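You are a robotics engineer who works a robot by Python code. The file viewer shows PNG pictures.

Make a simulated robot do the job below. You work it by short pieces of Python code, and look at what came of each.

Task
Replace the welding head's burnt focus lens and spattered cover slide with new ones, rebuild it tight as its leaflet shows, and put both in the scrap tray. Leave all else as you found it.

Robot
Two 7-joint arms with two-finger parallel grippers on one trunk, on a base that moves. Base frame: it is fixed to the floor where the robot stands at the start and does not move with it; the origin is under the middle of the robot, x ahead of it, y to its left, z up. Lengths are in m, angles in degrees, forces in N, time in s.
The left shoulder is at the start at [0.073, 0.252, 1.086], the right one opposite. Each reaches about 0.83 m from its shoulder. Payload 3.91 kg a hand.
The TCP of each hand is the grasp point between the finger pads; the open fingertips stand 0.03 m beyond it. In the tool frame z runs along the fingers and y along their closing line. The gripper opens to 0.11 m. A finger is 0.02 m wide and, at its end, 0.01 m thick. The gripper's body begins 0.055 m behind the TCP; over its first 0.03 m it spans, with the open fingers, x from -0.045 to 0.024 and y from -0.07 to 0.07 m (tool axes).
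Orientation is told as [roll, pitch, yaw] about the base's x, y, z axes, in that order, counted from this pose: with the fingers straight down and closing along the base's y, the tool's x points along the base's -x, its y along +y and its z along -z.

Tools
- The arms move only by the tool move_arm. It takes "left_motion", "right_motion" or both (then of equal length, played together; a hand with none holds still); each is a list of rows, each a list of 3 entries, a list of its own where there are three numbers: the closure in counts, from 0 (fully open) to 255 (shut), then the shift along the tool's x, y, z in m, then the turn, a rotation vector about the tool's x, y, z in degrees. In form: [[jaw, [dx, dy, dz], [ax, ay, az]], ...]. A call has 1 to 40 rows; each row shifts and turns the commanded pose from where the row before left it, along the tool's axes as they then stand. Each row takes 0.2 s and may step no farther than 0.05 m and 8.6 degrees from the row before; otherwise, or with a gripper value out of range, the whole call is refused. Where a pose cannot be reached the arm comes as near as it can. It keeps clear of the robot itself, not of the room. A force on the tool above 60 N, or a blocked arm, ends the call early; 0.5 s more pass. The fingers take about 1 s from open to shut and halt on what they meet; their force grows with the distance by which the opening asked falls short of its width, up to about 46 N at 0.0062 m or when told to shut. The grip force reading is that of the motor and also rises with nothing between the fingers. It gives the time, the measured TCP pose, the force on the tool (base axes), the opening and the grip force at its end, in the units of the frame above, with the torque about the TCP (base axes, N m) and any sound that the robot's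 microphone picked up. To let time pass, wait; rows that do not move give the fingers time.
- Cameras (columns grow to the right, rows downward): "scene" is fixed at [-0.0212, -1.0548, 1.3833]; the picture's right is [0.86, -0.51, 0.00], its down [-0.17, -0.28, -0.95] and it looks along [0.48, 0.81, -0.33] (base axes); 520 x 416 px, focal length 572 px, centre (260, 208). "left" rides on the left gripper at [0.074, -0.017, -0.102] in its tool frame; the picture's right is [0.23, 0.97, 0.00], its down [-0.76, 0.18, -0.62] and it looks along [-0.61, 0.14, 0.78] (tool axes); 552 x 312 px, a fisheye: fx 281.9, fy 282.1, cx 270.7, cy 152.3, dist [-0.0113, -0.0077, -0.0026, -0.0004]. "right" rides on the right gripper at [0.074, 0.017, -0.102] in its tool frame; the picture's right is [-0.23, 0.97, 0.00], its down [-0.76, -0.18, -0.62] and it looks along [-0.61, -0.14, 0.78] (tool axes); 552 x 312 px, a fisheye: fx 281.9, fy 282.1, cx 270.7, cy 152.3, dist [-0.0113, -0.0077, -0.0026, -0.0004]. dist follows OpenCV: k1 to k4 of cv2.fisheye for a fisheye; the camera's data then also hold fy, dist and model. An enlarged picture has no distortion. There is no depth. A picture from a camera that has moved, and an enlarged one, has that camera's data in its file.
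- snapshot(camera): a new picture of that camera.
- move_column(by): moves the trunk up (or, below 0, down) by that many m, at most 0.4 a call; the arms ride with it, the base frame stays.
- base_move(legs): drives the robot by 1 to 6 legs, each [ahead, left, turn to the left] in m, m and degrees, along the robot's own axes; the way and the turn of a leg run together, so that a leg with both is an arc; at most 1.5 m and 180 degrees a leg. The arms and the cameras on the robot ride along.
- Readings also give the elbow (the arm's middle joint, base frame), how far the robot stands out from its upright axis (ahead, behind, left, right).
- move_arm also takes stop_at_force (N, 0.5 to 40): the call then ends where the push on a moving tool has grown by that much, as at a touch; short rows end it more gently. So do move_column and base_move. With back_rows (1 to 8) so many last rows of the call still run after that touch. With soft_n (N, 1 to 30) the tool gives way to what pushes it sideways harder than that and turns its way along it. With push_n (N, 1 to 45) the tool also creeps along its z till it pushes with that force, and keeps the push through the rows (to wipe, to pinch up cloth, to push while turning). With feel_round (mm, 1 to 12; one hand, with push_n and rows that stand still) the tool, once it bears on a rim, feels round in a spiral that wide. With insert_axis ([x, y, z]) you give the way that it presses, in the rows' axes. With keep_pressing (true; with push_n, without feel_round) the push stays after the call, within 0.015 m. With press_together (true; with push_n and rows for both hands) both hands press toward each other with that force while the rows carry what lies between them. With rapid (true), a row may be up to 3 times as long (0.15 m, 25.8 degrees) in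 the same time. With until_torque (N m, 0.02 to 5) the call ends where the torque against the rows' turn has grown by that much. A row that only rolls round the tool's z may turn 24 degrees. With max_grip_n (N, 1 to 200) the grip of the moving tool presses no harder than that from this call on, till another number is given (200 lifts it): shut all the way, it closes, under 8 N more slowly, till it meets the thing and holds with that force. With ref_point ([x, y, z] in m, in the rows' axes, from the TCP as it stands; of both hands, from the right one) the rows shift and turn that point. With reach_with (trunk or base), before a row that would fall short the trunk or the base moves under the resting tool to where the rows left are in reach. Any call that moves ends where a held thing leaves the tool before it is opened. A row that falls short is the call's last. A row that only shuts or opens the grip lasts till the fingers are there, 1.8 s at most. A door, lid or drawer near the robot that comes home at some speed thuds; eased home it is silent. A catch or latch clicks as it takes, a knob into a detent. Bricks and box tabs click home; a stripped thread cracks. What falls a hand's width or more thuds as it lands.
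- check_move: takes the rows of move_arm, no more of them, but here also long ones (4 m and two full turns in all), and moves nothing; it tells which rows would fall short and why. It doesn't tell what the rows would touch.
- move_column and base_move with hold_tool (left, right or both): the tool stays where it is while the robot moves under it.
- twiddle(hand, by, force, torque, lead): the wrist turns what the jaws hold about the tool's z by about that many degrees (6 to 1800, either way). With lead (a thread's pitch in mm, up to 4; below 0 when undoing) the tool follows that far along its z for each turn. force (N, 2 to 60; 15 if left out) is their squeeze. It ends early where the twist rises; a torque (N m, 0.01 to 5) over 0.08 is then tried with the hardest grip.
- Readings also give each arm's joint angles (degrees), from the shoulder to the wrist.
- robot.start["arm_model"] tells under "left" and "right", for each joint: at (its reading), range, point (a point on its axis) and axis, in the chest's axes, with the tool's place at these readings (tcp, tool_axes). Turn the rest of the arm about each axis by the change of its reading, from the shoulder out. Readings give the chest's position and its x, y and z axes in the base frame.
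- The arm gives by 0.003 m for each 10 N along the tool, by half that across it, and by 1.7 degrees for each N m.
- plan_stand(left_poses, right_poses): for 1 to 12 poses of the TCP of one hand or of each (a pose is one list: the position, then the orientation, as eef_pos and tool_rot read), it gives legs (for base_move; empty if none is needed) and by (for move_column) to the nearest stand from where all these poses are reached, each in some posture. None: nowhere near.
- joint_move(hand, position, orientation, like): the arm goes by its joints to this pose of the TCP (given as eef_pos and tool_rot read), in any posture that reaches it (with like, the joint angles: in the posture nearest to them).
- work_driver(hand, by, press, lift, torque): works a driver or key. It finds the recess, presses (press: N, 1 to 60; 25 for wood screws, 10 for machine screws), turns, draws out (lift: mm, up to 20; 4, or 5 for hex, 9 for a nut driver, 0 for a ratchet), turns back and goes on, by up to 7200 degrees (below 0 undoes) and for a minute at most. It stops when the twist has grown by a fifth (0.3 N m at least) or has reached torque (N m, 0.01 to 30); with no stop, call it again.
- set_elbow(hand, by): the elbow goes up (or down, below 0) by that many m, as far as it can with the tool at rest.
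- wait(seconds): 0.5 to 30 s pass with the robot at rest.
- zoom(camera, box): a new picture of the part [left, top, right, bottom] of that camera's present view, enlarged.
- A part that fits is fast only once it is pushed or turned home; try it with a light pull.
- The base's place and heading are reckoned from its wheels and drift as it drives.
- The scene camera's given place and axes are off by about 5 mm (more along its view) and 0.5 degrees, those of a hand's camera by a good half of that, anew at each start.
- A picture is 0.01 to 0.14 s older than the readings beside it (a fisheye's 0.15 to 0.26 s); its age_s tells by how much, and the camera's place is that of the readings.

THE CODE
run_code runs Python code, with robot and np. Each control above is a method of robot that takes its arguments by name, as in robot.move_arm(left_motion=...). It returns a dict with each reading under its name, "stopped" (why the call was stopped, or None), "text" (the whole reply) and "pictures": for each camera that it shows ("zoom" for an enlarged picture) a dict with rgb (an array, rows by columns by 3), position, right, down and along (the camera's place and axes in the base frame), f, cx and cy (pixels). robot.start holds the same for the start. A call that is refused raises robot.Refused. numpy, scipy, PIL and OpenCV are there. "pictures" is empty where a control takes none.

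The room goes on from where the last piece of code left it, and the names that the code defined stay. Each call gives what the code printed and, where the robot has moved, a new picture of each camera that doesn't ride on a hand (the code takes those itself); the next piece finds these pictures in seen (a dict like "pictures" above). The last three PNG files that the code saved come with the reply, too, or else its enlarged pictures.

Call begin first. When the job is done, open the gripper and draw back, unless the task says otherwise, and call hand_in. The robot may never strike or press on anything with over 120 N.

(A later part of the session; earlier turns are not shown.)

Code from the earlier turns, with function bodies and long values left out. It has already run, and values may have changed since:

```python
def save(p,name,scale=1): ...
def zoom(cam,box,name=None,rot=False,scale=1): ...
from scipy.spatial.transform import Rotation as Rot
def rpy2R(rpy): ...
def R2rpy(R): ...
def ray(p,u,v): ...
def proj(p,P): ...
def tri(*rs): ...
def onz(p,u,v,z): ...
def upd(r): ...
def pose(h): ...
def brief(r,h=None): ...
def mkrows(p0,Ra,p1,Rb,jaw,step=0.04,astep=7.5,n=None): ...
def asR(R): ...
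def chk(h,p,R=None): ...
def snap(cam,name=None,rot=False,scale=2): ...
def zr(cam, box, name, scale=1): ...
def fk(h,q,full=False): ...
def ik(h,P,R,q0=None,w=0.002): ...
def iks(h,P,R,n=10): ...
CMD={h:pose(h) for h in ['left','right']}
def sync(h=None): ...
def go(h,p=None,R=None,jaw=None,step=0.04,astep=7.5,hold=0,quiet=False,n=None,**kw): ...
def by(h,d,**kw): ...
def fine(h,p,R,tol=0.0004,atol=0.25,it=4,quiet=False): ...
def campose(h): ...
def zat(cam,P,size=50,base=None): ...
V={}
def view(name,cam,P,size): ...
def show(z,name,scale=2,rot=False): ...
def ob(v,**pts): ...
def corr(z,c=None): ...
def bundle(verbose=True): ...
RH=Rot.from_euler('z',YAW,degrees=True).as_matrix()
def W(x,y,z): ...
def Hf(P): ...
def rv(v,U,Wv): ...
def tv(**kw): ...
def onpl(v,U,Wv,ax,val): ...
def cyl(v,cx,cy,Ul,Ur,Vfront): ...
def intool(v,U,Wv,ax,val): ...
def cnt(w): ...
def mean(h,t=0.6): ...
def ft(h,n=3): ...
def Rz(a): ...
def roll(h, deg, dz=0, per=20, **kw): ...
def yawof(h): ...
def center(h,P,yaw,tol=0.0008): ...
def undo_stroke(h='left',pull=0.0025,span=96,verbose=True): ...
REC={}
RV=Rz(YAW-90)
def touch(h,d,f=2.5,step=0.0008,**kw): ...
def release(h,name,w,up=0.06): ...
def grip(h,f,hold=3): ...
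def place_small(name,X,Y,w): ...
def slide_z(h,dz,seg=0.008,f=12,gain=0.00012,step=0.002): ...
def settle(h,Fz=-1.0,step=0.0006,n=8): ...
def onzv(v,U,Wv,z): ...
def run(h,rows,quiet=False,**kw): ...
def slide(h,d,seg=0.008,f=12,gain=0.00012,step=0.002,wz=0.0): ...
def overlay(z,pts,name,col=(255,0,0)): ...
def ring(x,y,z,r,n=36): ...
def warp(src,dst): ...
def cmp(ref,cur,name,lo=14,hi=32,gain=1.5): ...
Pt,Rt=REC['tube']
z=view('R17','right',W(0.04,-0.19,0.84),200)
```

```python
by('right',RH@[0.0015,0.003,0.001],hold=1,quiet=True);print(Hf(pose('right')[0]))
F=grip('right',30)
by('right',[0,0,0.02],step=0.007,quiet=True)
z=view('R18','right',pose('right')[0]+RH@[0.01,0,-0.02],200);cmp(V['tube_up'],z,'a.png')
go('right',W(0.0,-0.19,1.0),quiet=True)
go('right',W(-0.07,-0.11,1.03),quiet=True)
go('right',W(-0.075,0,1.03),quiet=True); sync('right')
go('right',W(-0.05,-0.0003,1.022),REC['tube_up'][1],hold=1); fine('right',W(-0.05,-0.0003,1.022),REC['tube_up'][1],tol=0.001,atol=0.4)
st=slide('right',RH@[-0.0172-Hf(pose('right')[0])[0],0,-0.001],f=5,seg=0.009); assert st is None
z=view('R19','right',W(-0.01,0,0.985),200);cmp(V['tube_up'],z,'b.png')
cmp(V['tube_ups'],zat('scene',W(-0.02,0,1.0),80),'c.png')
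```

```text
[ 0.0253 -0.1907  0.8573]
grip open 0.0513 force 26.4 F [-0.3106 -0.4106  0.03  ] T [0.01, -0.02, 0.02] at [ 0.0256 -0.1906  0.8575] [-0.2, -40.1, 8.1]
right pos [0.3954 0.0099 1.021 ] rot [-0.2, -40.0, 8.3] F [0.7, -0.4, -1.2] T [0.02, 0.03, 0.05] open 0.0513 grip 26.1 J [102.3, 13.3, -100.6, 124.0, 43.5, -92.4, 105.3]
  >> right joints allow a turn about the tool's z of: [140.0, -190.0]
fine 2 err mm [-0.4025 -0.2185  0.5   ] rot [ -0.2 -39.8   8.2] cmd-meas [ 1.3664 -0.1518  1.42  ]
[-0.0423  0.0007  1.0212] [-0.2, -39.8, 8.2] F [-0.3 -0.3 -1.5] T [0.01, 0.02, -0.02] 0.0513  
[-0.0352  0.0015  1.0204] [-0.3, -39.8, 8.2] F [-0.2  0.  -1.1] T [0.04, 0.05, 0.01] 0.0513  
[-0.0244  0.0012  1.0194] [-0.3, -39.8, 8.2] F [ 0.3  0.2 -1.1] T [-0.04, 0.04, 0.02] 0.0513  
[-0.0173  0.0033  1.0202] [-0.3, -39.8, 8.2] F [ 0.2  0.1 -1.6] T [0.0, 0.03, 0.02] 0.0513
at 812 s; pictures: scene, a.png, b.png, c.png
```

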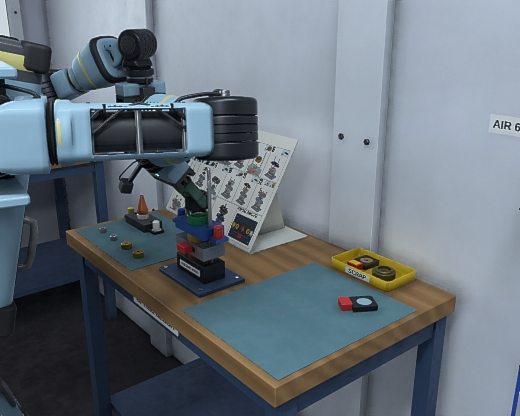

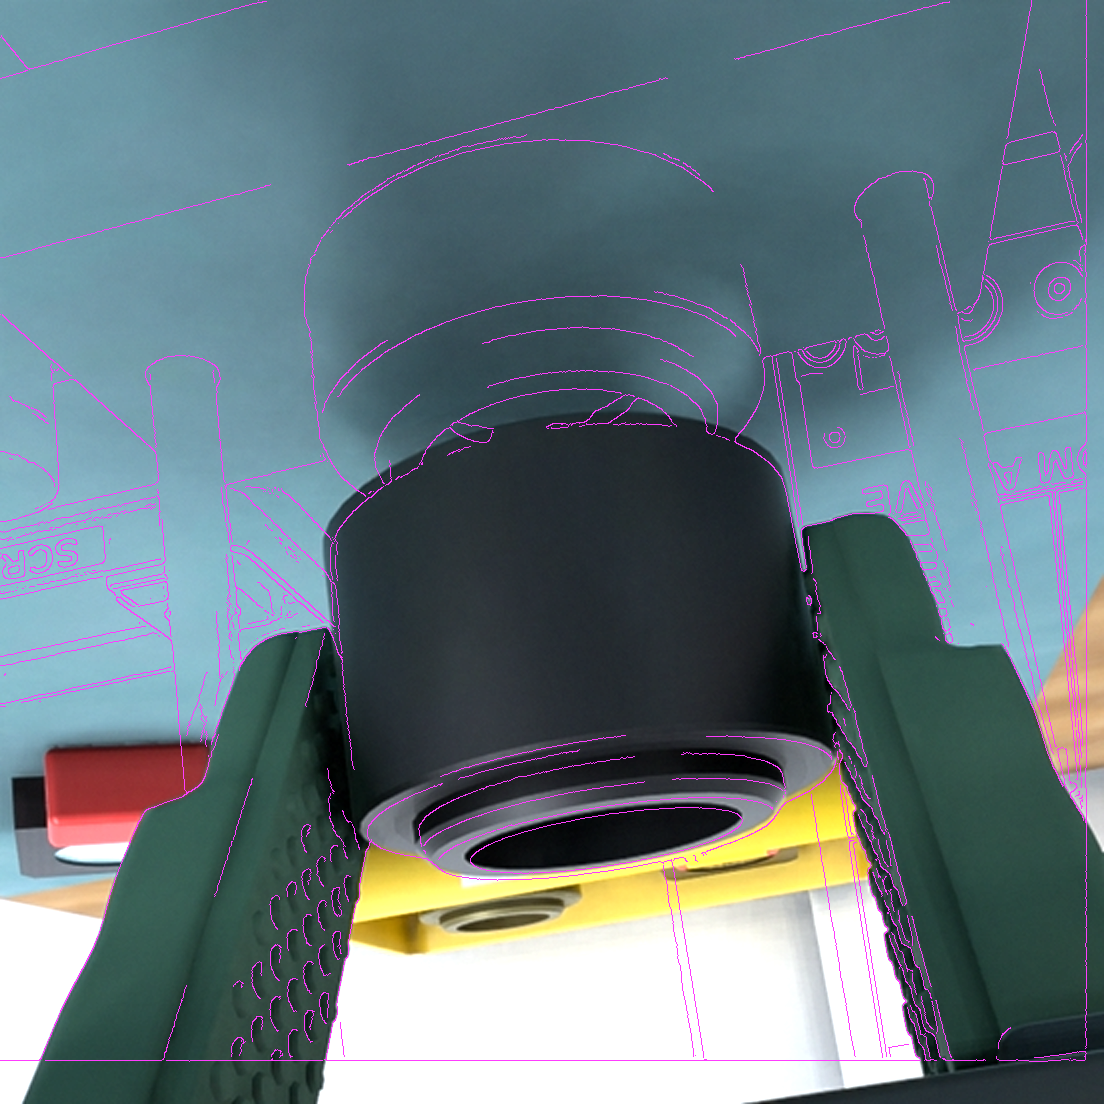

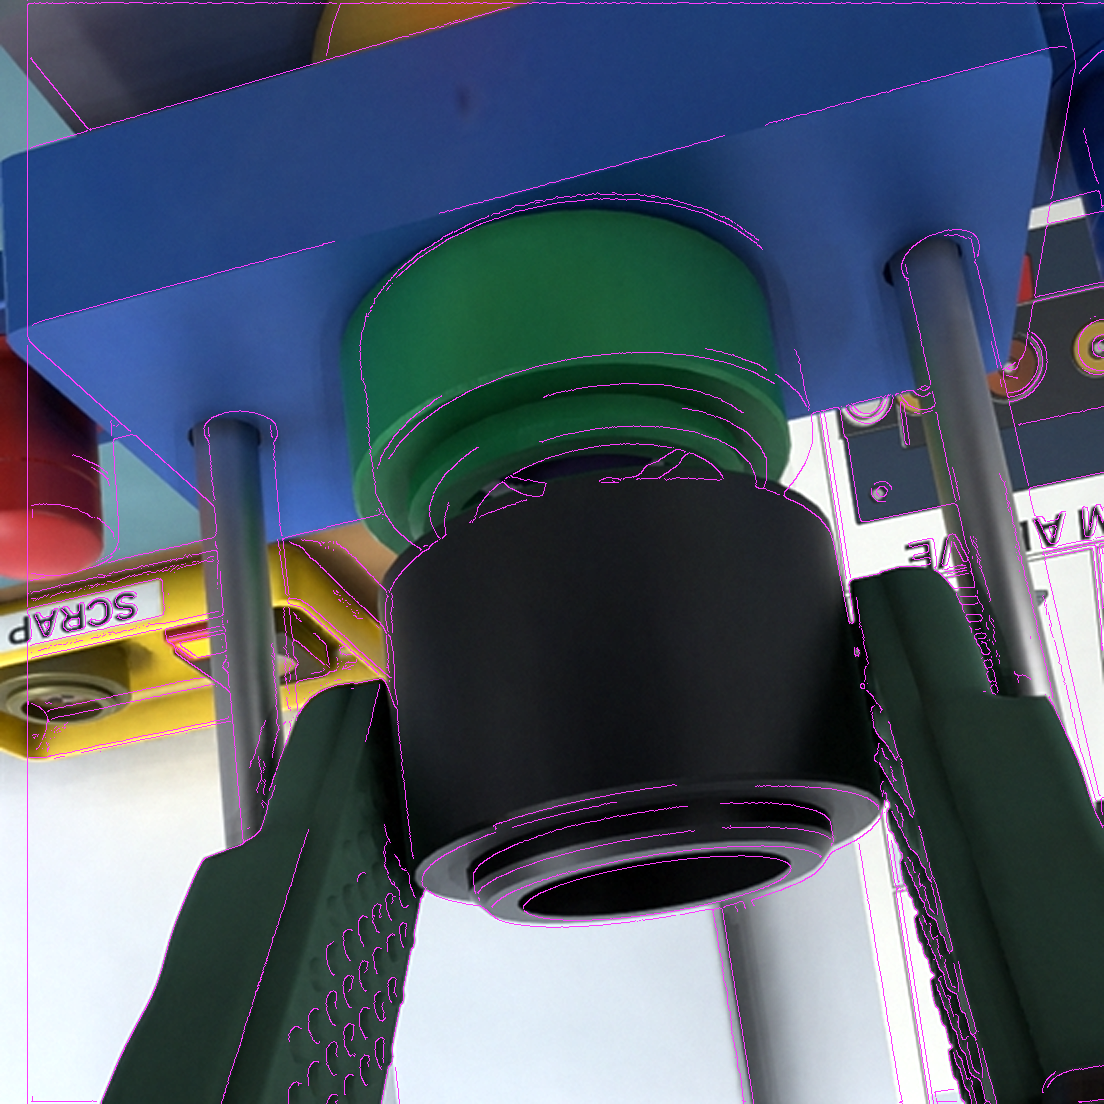

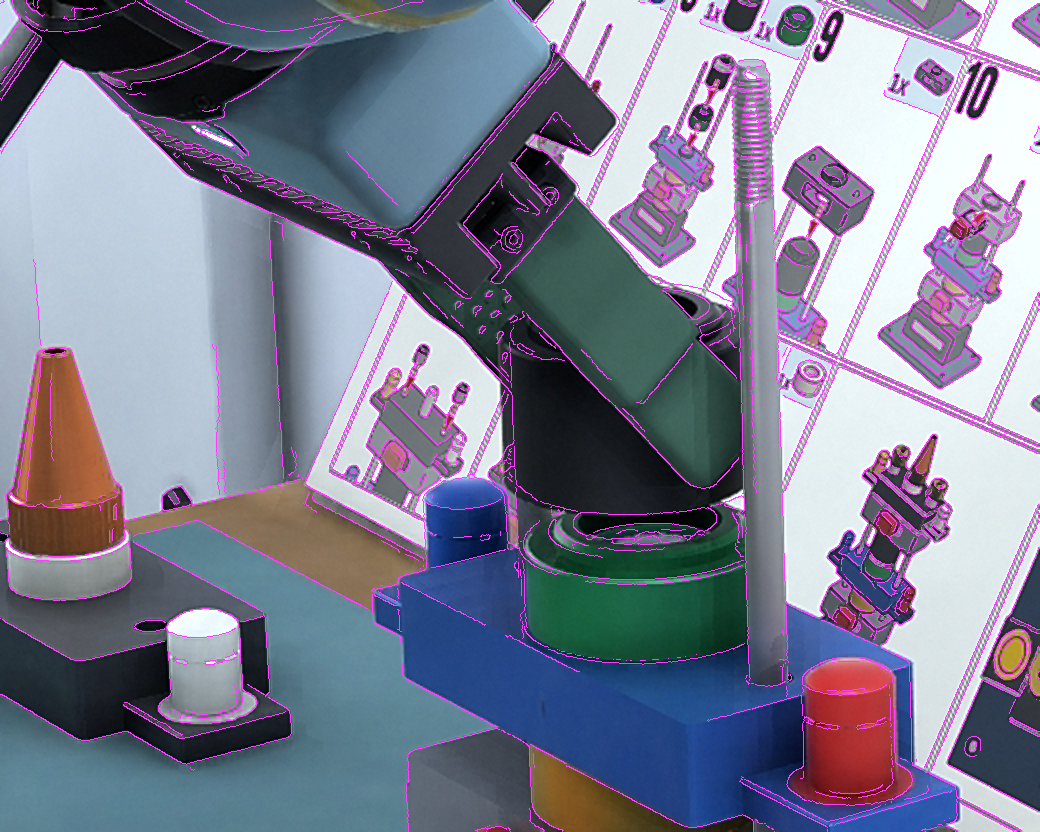

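```python
by('right',RH@[0.002,-0.0028,-0.004],hold=1,quiet=True);print(Hf(pose('right')[0]))
z=view('R19','right',W(-0.01,0,0.985),200);show(z,'b.png')
show(zat('scene',W(-0.02,0,1.0),80),'c.png')
```

```text
[-0.0145 -0.0018  1.0162]
at 813 s; pictures: scene, b.png, c.png
```

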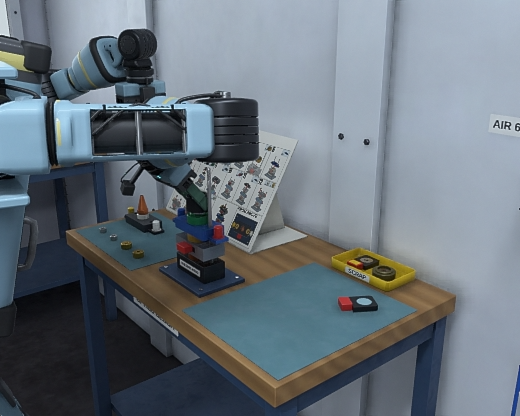

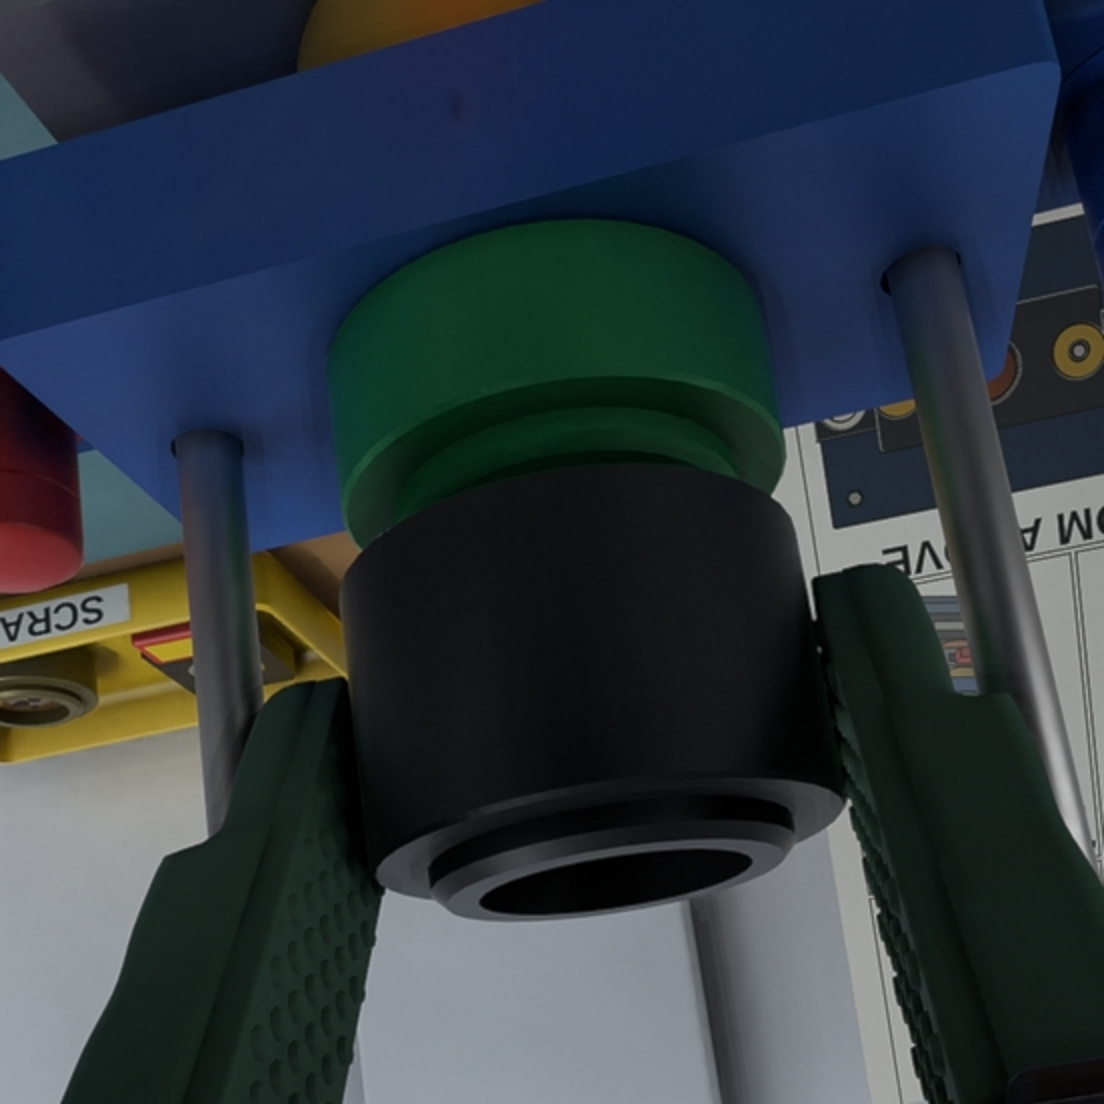

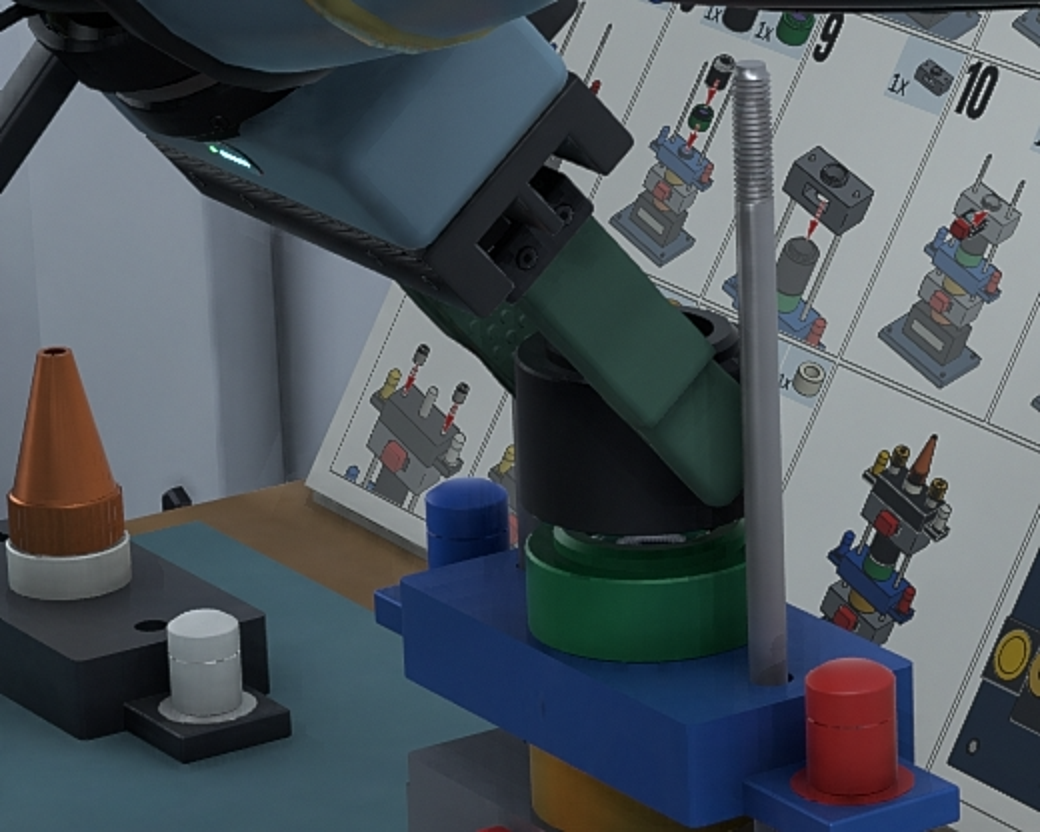

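```python
by('right',RH@[0.0013,0.0002,0],quiet=True)
st=touch('right',[0,0,-0.016],f=4,step=0.0007)
print(mean('right'),Hf(pose('right')[0]))
z=view('R19','right',W(-0.01,0,0.985),200);show(z,'b.png')
show(zat('scene',W(-0.02,0,1.0),80),'c.png')
```

```text
touch [-0.0153 -0.0017  1.0062] F [0.3, -0.2, 1.2] open 0.0513 [] 
[-0.51 -0.2   0.9 ] [-0.0152 -0.0016  1.0062]
at 819 s; pictures: scene, b.png, c.png
```

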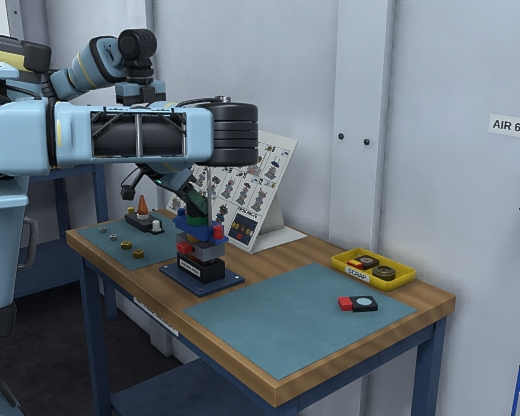

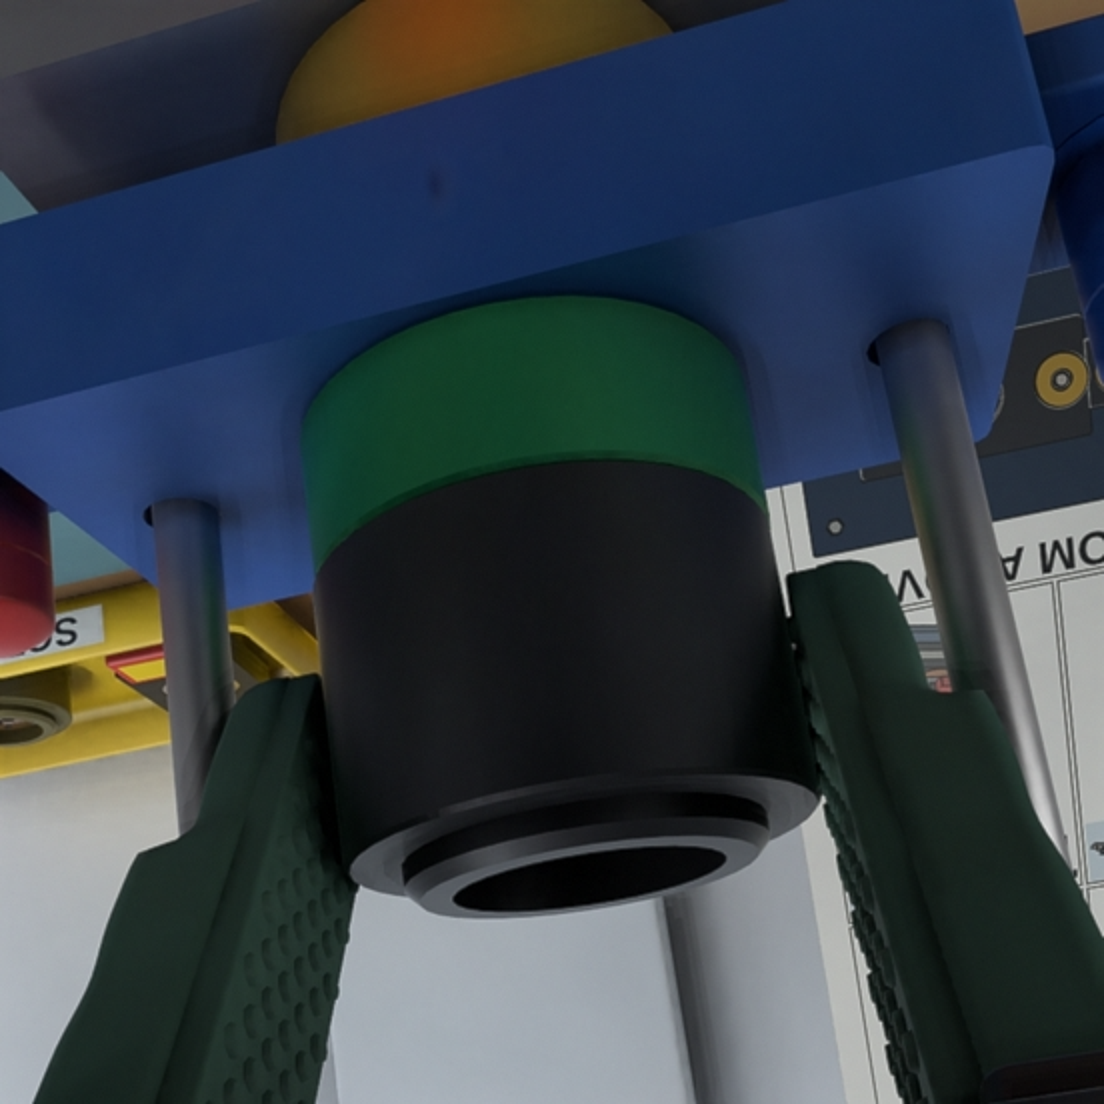

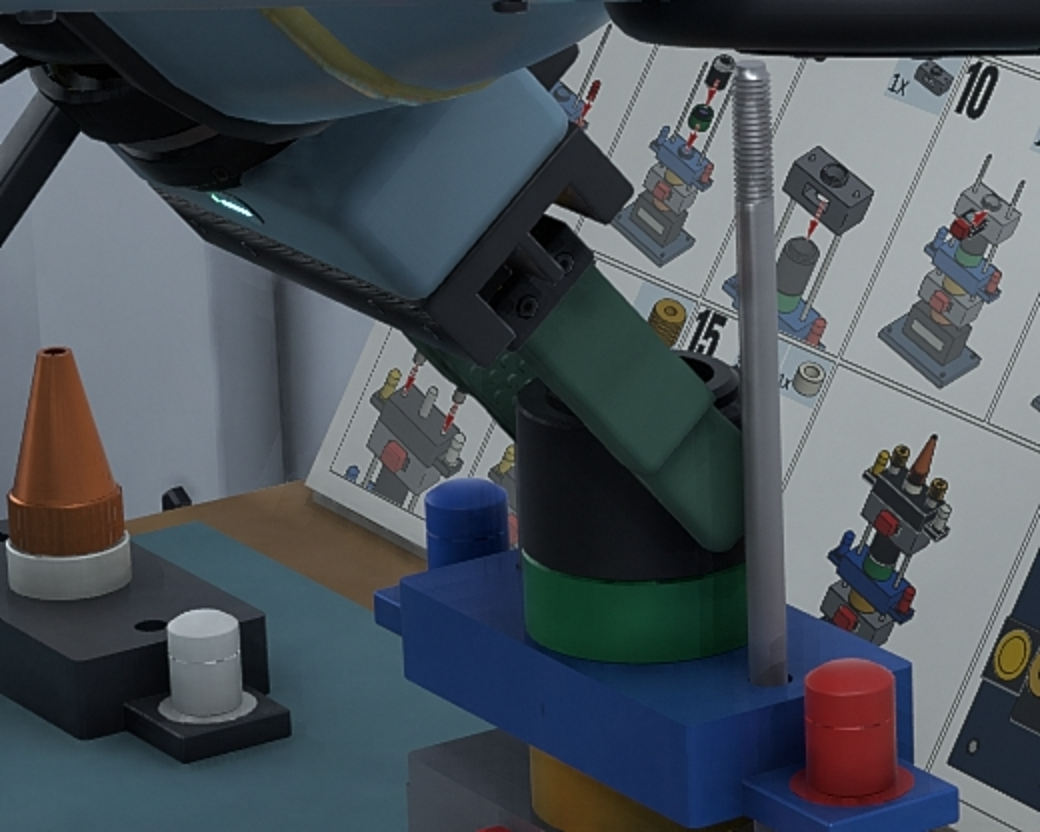

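```python
by('right',RH@[0,0.0008,0],hold=1,quiet=True)
go('right',jaw=cnt(0.0555),hold=3)
st=slide('right',RH@[-0.024,0,0.002],f=6,seg=0.008)
go('right',W(-0.065,0,1.015),step=0.01,quiet=True)
go('right',W(-0.07,-0.11,1.02),quiet=True)
go('right',[0.46,-0.22,1.0],quiet=True)
go('right',[0.44,-0.38,0.96],rpy2R([0,-28,15]),quiet=True)
go('right',[0.28,-0.44,0.92],rpy2R([0,-22,20]),quiet=True)
r=upd(robot.set_elbow(hand='right',by=-0.10)); sync('right')
r=upd(robot.set_elbow(hand='left',by=0.06)); sync('left');brief(r)
Pb,Rb=REC['block_72']
go('left',W(0.02,0.25,1.16),Rb,step=0.025,quiet=True)
go('left',W(0.001,0,1.16),Rb,step=0.025,quiet=True);sync('left')
go('left',W(0.001,0,1.126),Rb,step=0.015,hold=1);fine('left',W(0.001,0.0002,1.123),Rb,tol=0.0008,atol=0.3)
z=view('L7','left',pose('left')[0]-[0,0,0.01],200);cmp(V['block_72'],z,'a.png')
cmp(V['block_72s'],zat('scene',W(0,0.0,1.08),90),'b.png',gain=1.2)
```

```text
right pos [0.4316 0.0153 1.0061] rot [-0.3, -39.8, 8.2] F [0.2, 0.0, 1.2] T [0.01, -0.01, 0.0] open 0.0551 grip 0.1 J [100.8, 13.6, -101.5, 116.8, 41.8, -86.8, 100.7]
  >> right joints allow a turn about the tool's z of: [140.0, -190.0]
[-0.021  -0.0013  1.0068] [-0.3, -39.8, 8.2] F [-0.1 -0.2 -0.2] T [-0.03, -0.01, 0.02] 0.0551  
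[-0.0252 -0.0019  1.0076] [-0.3, -39.8, 8.2] F [-0.3  0.1  0.4] T [0.03, 0.0, 0.01] 0.0551  
[-0.0318 -0.0015  1.0077] [-0.3, -39.8, 8.2] F [-0.2  0.3 -0. ] T [0.0, -0.02, 0.03] 0.0551  
[-0.0395 -0.0021  1.0065] [-0.3, -39.8, 8.2] F [ 0.   0.  -0.1] T [0.01, 0.0, 0.03] 0.0551  
left pos [0.4275 0.2898 1.1197] rot [0.3, 0.0, -82.1] F [0.2, -0.3, -3.1] T [0.01, -0.05, 0.02] open 0.0555 grip 46.4 J [104.4, 57.5, -77.1, 111.7, 95.0, -102.3, -27.3]
right pos [ 0.2836 -0.4385  0.9185] rot [0.1, -22.2, 20.1] F [-0.4, -0.1, 0.3] T [-0.03, -0.01, 0.01] open 0.0551 grip 0.1 J [141.1, 120.2, -143.6, 132.1, 63.2, -65.5, 0.9]
left pos [0.4494 0.0172 1.1275] rot [-0.5, -0.3, -82.0] F [-0.5, 0.5, -3.2] T [-0.01, -0.01, 0.02] open 0.0555 grip 45.9 J [111.7, 15.0, -85.2, 91.6, 98.0, -96.2, -4.7]
  >> left joints allow a turn about the tool's z of: [160.0, -180.0]
fine 3 err mm [ 0.9701 -0.0555  1.    ] rot [ -0.4  -0.5 -81.8] cmd-meas [-0.5263  0.9951 -2.96  ]
at 845 s; pictures: scene, a.png, b.png
```

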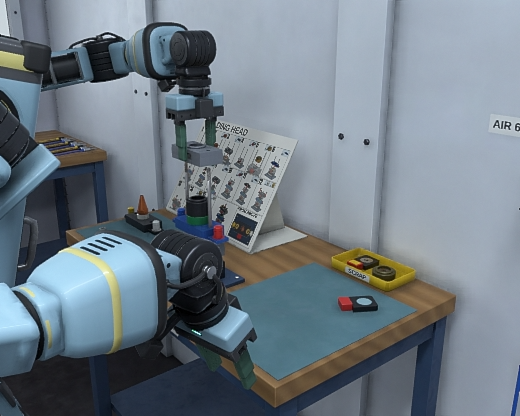

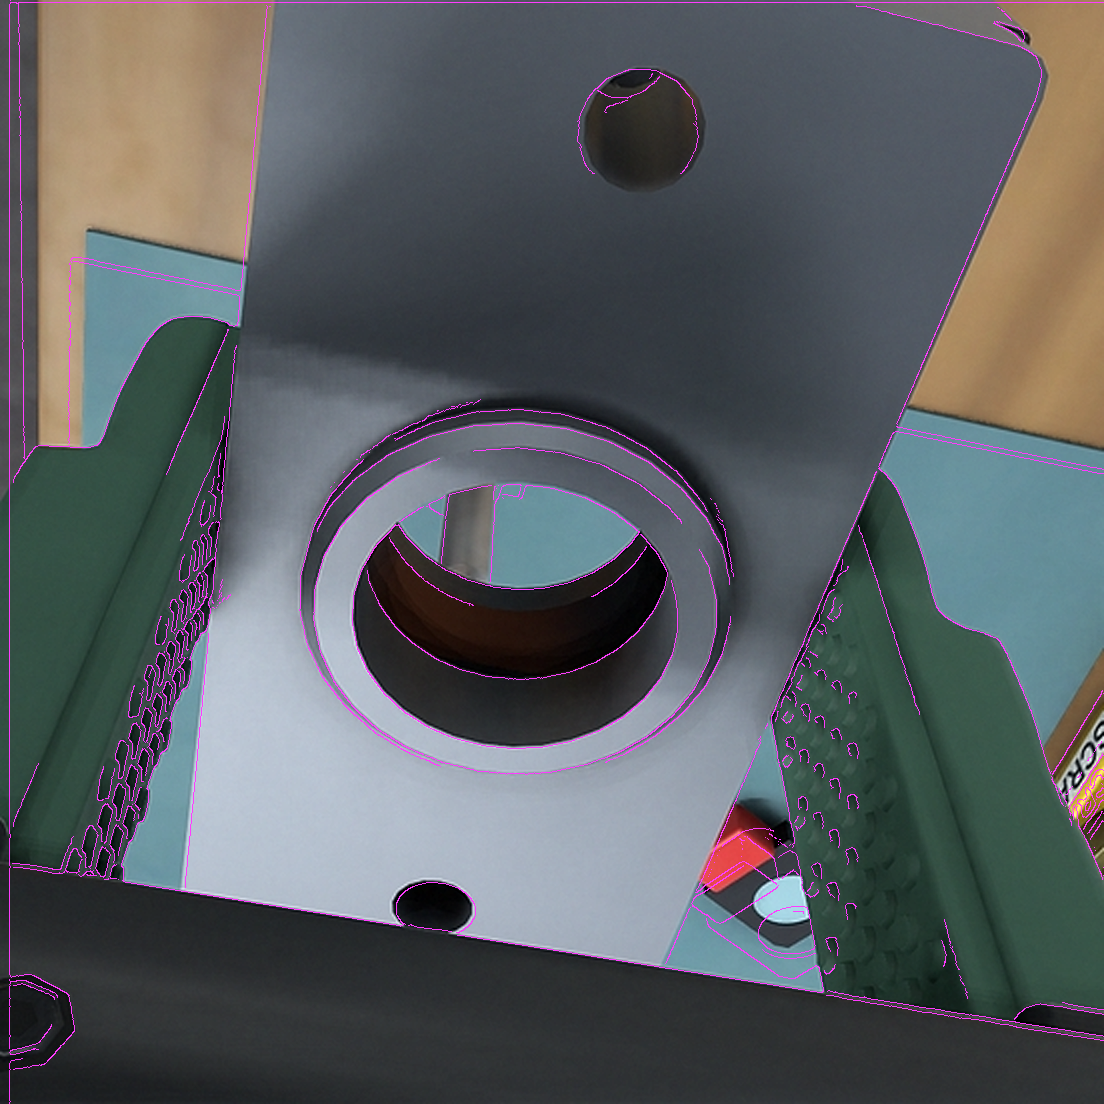

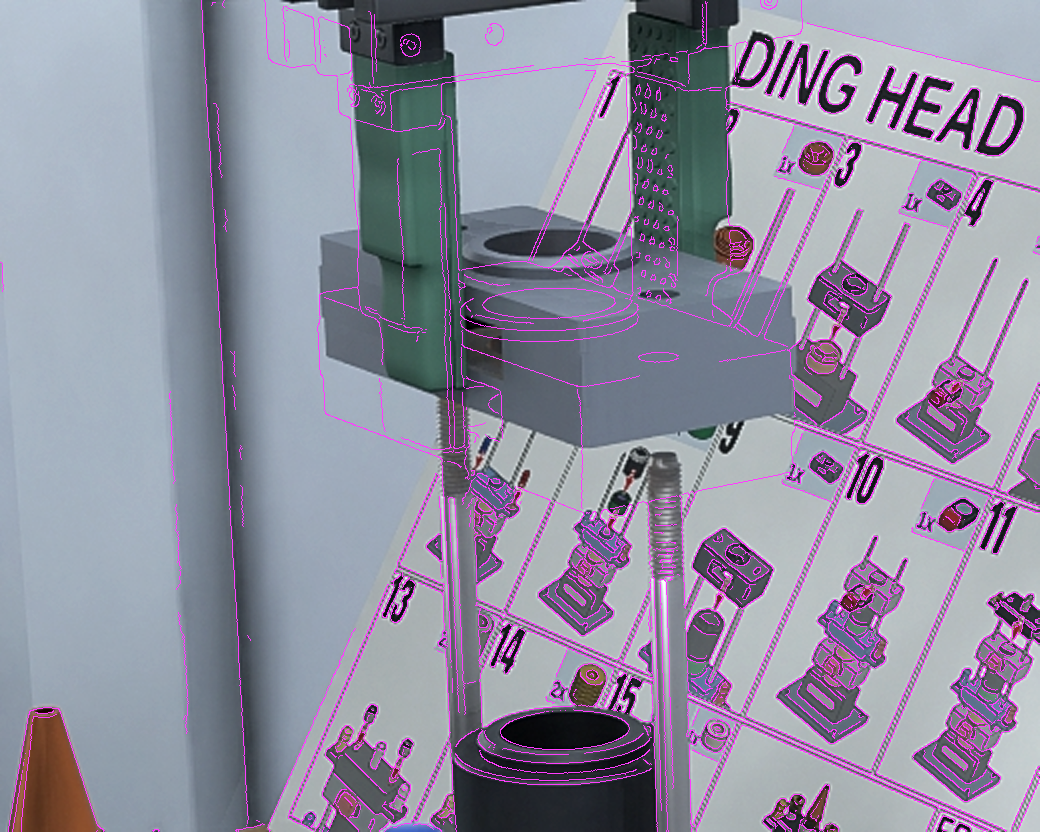

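```python
by('left',RH@[-0.0006,0,0],quiet=True)
st=slide('left',[0,0,-0.024],f=6,seg=0.006,step=0.001,wz=3.0)
cmp(V['block_72s'],zat('scene',W(0,0.0,1.08),90),'b.png',gain=1.2)
```

```text
[-0.0004  0.0012  1.1167] [-0.4, -0.5, -81.8] F [-0.1 -0.  -2.8] T [0.01, -0.02, 0.01] 0.0555  
[0.0009 0.0008 1.1103] [-0.4, -0.5, -81.8] F [-0.2 -0.  -3. ] T [-0.01, -0.01, -0.01] 0.0555  
[0.0009 0.0012 1.1027] [-0.4, -0.5, -81.8] F [ 0.1  0.1 -3.3] T [0.01, -0.02, 0.0] 0.0555  
[0.0004 0.0014 1.097 ] [-0.2, -0.5, -81.6] F [ 2.1  0.1 -2.6] T [-0.03, -0.04, 0.15] 0.0555
at 855 s; pictures: scene, b.png
```

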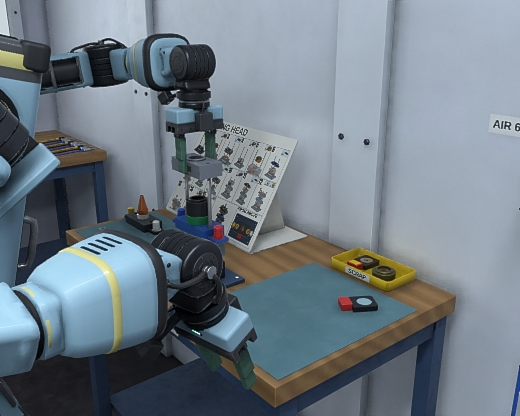

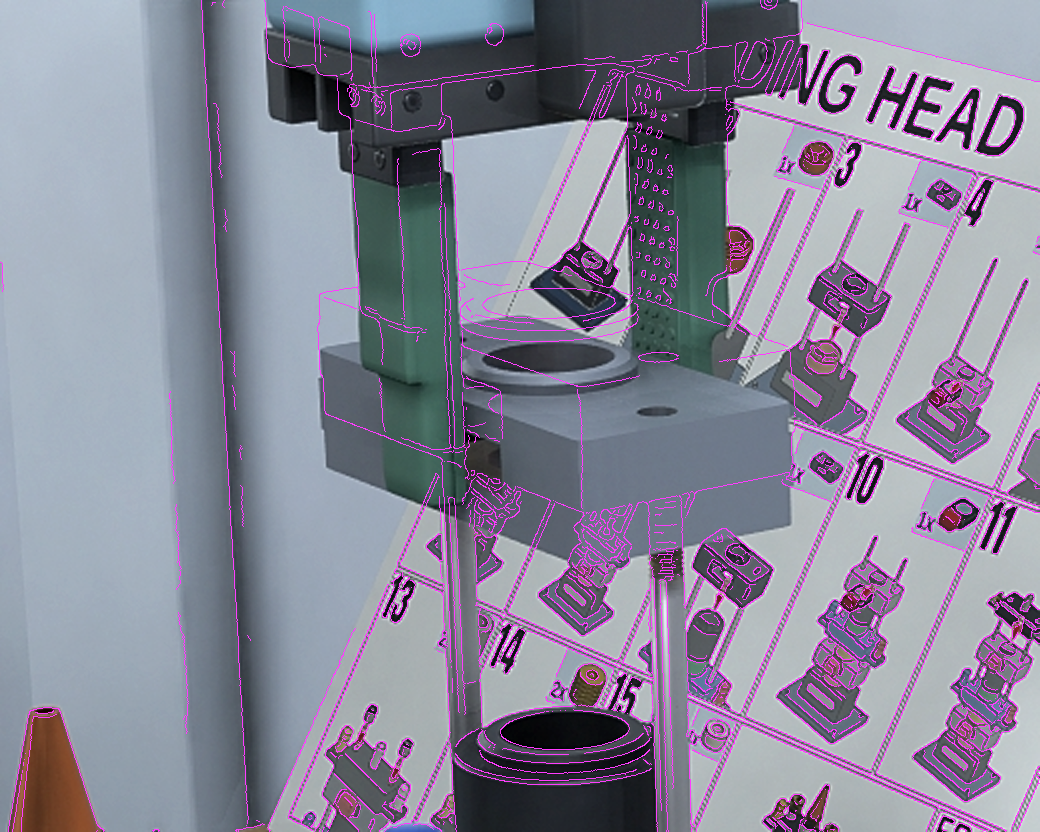

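```python
go('left',CMD['left'][0]+RH@[0.0003,-0.0005,0],Rot.from_euler('xyz',[0.2,0.35,0],degrees=True).as_matrix()@CMD['left'][1],quiet=True)
st=slide('left',[0,0,-0.052],f=7,seg=0.009,step=0.002,wz=3.0)
if st is None: st=slide('left',[0,0,-0.014],f=7,seg=0.0035,step=0.0007,wz=3.0)
show(zat('scene',W(0,0.0,1.02),80),'b.png')
```

```text
[ 0.0011 -0.0003  1.0897] [-0.7, -0.1, -81.8] F [-0.2  0.  -3.4] T [-0.02, 0.0, 0.0] 0.0555  
[ 0.0009 -0.0001  1.0784] [-0.6, -0.1, -81.7] F [ 1.5  0.  -3.2] T [-0.01, -0.03, 0.05] 0.0555  
[0.0015 0.0003 1.0709] [-0.7, -0.1, -81.8] F [ 0.4  0.5 -3. ] T [0.02, -0.04, 0.01] 0.0555  
[ 0.0012 -0.0015  1.0635] [-0.7, -0.1, -81.8] F [-0.2  0.2 -3. ] T [0.01, 0.0, -0.01] 0.0555  
[0.001  0.0004 1.0545] [-0.7, -0.1, -81.8] F [-0.4  0.1 -3.1] T [0.01, -0.02, 0.0] 0.0555  
[0.001  0.0003 1.046 ] [-0.6, -0.1, -81.7] F [ 0.7 -1.7 -2.7] T [-0.02, -0.05, 0.03] 0.0555  
[ 0.0013 -0.0005  1.0424] [-0.7, -0.1, -81.8] F [ 0.  -0.  -2.9] T [-0.02, -0.08, -0.02] 0.0555  
[ 0.0013 -0.0004  1.0383] [-0.7, -0.1, -81.6] F [ 1.8  0.6 -2.5] T [0.0, -0.06, 0.08] 0.0555  
[ 0.0013 -0.0005  1.0357] [-0.3, -0.1, -81.6] F [ 1.7 -1.9  3. ] T [0.01, -0.18, 0.04] 0.0555  
[ 0.0013 -0.0005  1.0356] [-0.2, -0.1, -81.7] F [-0.2  0.6  7.3] T [0.04, -0.2, 0.02] 0.0555
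at 875 s; pictures: scene, b.png
```

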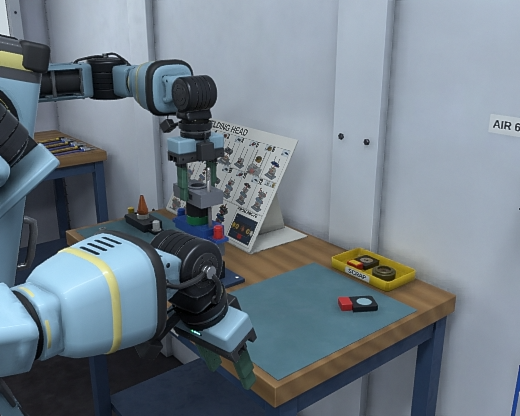

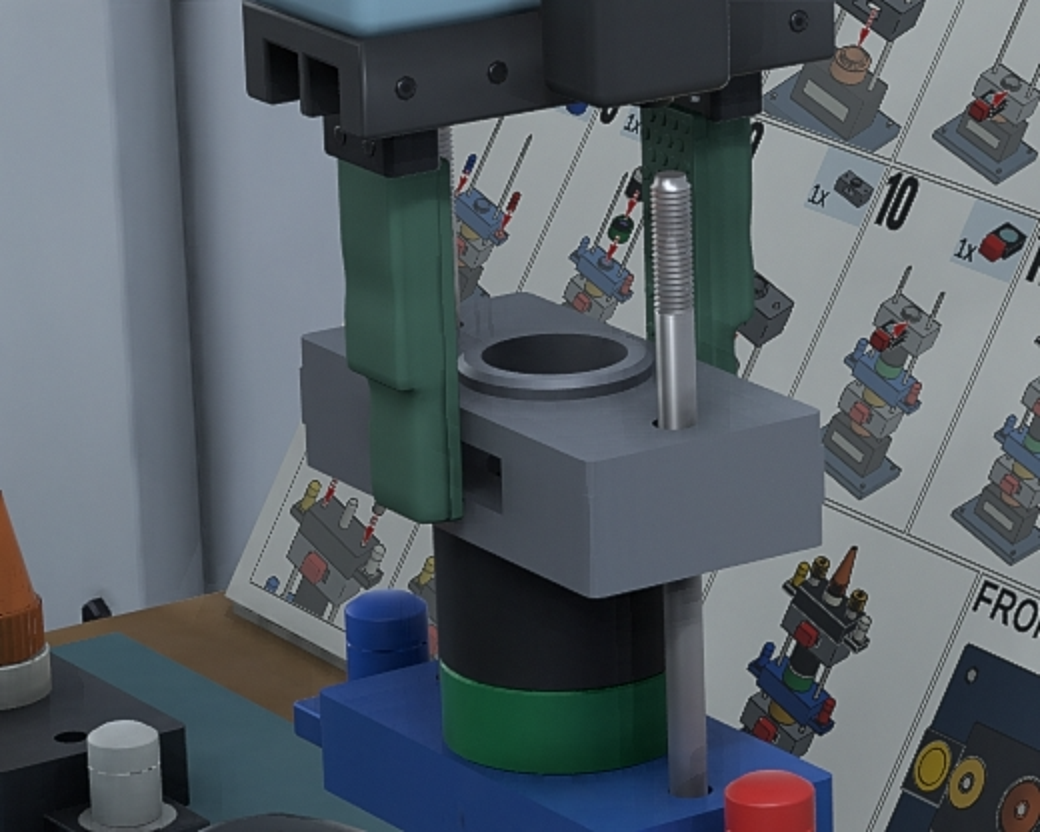

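```python
by('left',[0,0,0.002],hold=1,quiet=True)
release('left','block_back',0.075,up=0.12)
go('left',W(0.02,0.27,1.14),RV,quiet=True)
cmp(V['slide_56s'],zat('scene',W(-0.03,0,1.03),70),'b.png',gain=1.2)
RN=rpy2R([-0.1,-20.3,-23.3]);PN=np.array([0.6238,-0.2545,0.856])
go('right',[0.46,-0.38,0.97],rpy2R([0,-20,5]),jaw=cnt(0.048),quiet=True)
r=upd(robot.set_elbow(hand='right',by=0.03)); sync('right')
r=go('right',PN+[0,0,0.09],RN); sync('right');print(r['right_elbow'])
go('right',PN+[0,0,0.035],RN,hold=1,quiet=True);fine('right',PN+[0,0,0.03],RN,tol=0.001,atol=0.4)
st=touch('right',PN+[0,0,0.002]-pose('right')[0],f=4,step=0.003)
z=view('R20','right',pose('right')[0]+[0.03,-0.012,-0.02],170);cmp(V['slide_56'],z,'a.png')
```

```text
right pos [ 0.6237 -0.2561  0.9449] rot [-0.5, -20.3, -23.0] F [0.4, -0.3, -1.1] T [0.02, 0.0, -0.04] open 0.0482 grip 0.1 J [107.8, 29.2, -117.6, 73.3, 79.9, -59.6, 73.8]
  >> right joints allow a turn about the tool's z of: [100.0, -240.0]
[0.3316, -0.3906, 1.2418]
fine 3 err mm [ 1.9 -2.2 -0.6] rot [  0.  -20.4 -23.3] cmd-meas [ 2.42  1.56 -0.64]
NO touch [ 0.1358 -0.2915  0.8592] F [-0.1, 0.1, 0.0] open 0.0482 []
at 893 s; pictures: scene, b.png, a.png
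```

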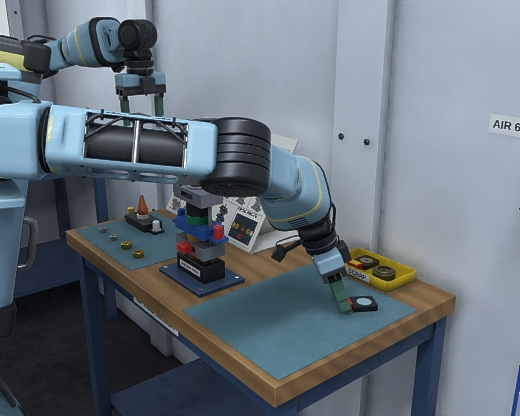

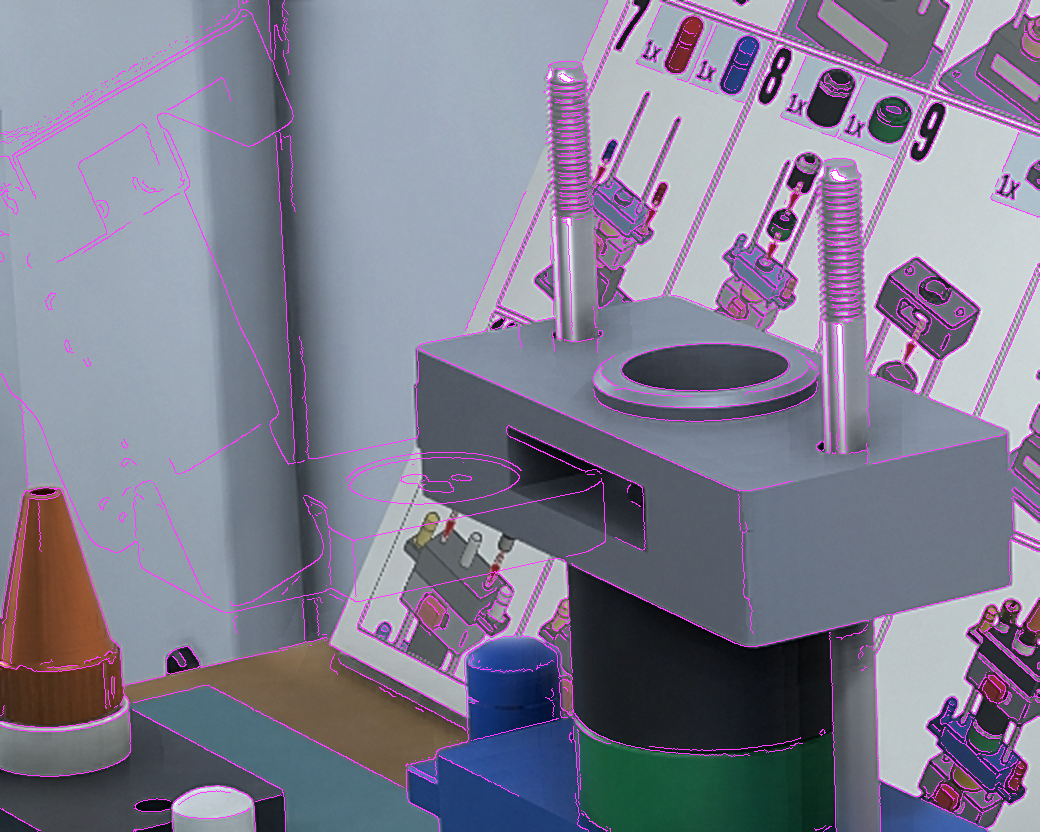

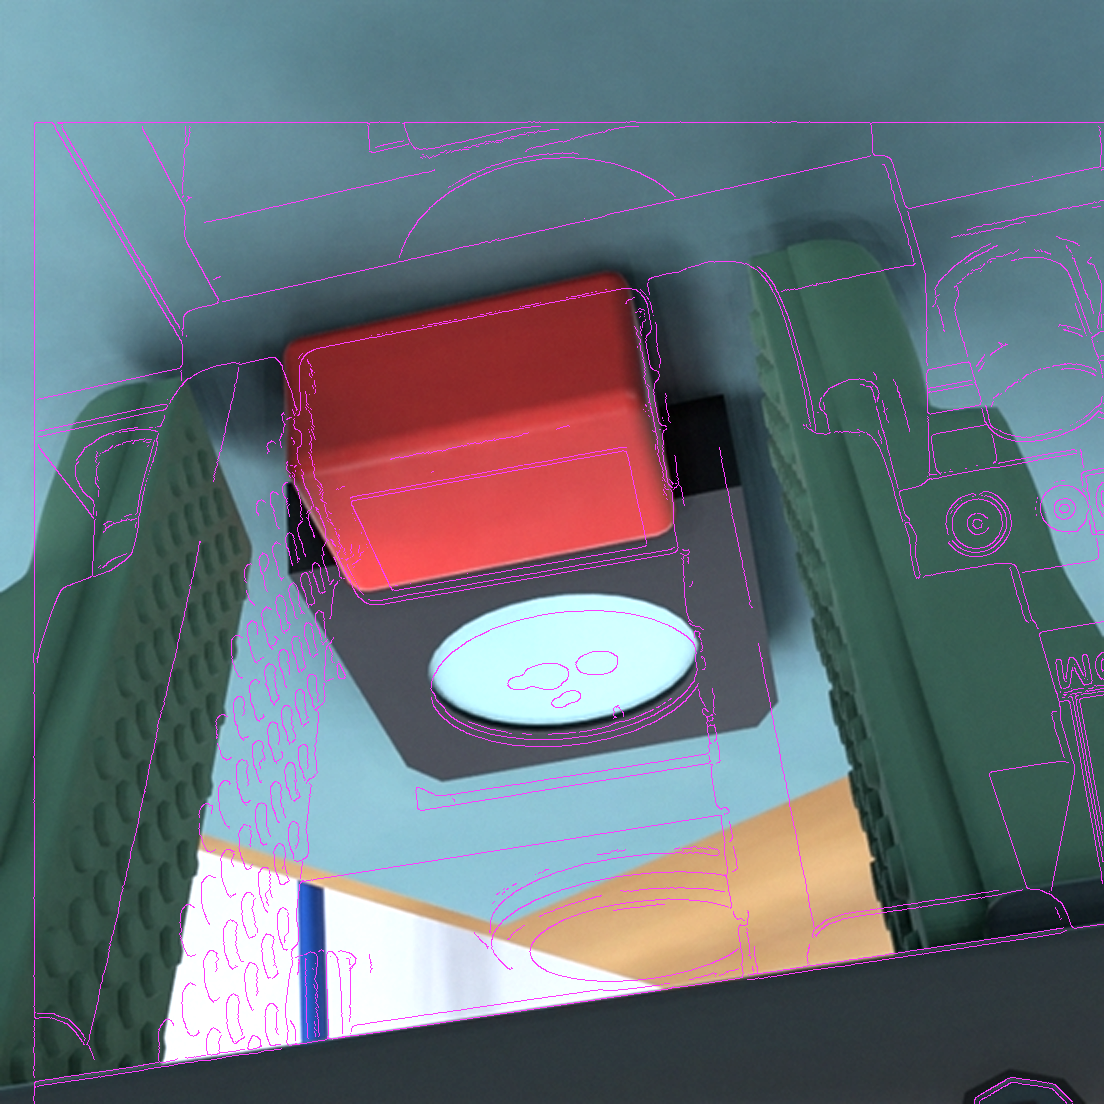

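```python
Rn=Rot.from_euler('z',-23.3,degrees=True).as_matrix()
by('right',Rn@[0,-0.0008,-0.002],hold=1,quiet=True);print(pose('right')[0],mean('right'))
F=grip('right',200)
by('right',[0,0,0.02],step=0.007,quiet=True)
z=view('R21','right',pose('right')[0]+[0.03,-0.012,-0.02],170);cmp(V['slide_56'],z,'a.png')
Ps,Rs=REC['slide_48']
go('right',[0.58,-0.24,1.0],quiet=True)
go('right',[0.46,-0.20,1.13],Rs,quiet=True)
go('right',W(-0.08,-0.10,1.14),quiet=True)
go('right',W(-0.118,0,1.135),quiet=True)
go('right',W(-0.12,0.001,1.06),quiet=True);sync('right')
go('right',W(-0.115,0.001,1.0465),Rs,hold=1);fine('right',W(-0.112,0.001,1.0465),Rs,tol=0.0008,atol=0.3)
z=view('R22','right',W(-0.04,0,1.02),170);show(z,'b.png')
cmp(V['slide_56s'],zat('scene',W(-0.03,0,1.03),70),'c.png',gain=1.3)
print(Hf(REC['slide_56'][0]),R2rpy(REC['slide_56'][1]))
```

```text
[ 0.6205 -0.2526  0.8567] [-0.1   0.02 -0.05]
grip open 0.0308 force 46.1 F [0.0152 0.2503 0.27  ] T [-0.02, -0.03, -0.01] at [ 0.1348 -0.2921  0.8569] [0.0, -20.5, -23.3]
right pos [0.3321 0.0008 1.0474] rot [0.0, -20.5, 7.9] F [0.4, 1.2, -1.2] T [0.02, 0.0, 0.0] open 0.0308 grip 45.9 J [127.4, 9.5, -110.1, 126.5, 79.1, -69.9, 110.9]
  >> right joints allow a turn about the tool's z of: [60.0, -280.0]
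fine 3 err mm [0.2686 0.1766 0.8   ] rot [  0.1 -20.3   8.5] cmd-meas [1.2613 1.3182 0.08  ]
[-0.109   0.0022  1.0485] [ -0.1 -20.5   8.3]
at 907 s; pictures: scene, a.png, b.png, c.png
```

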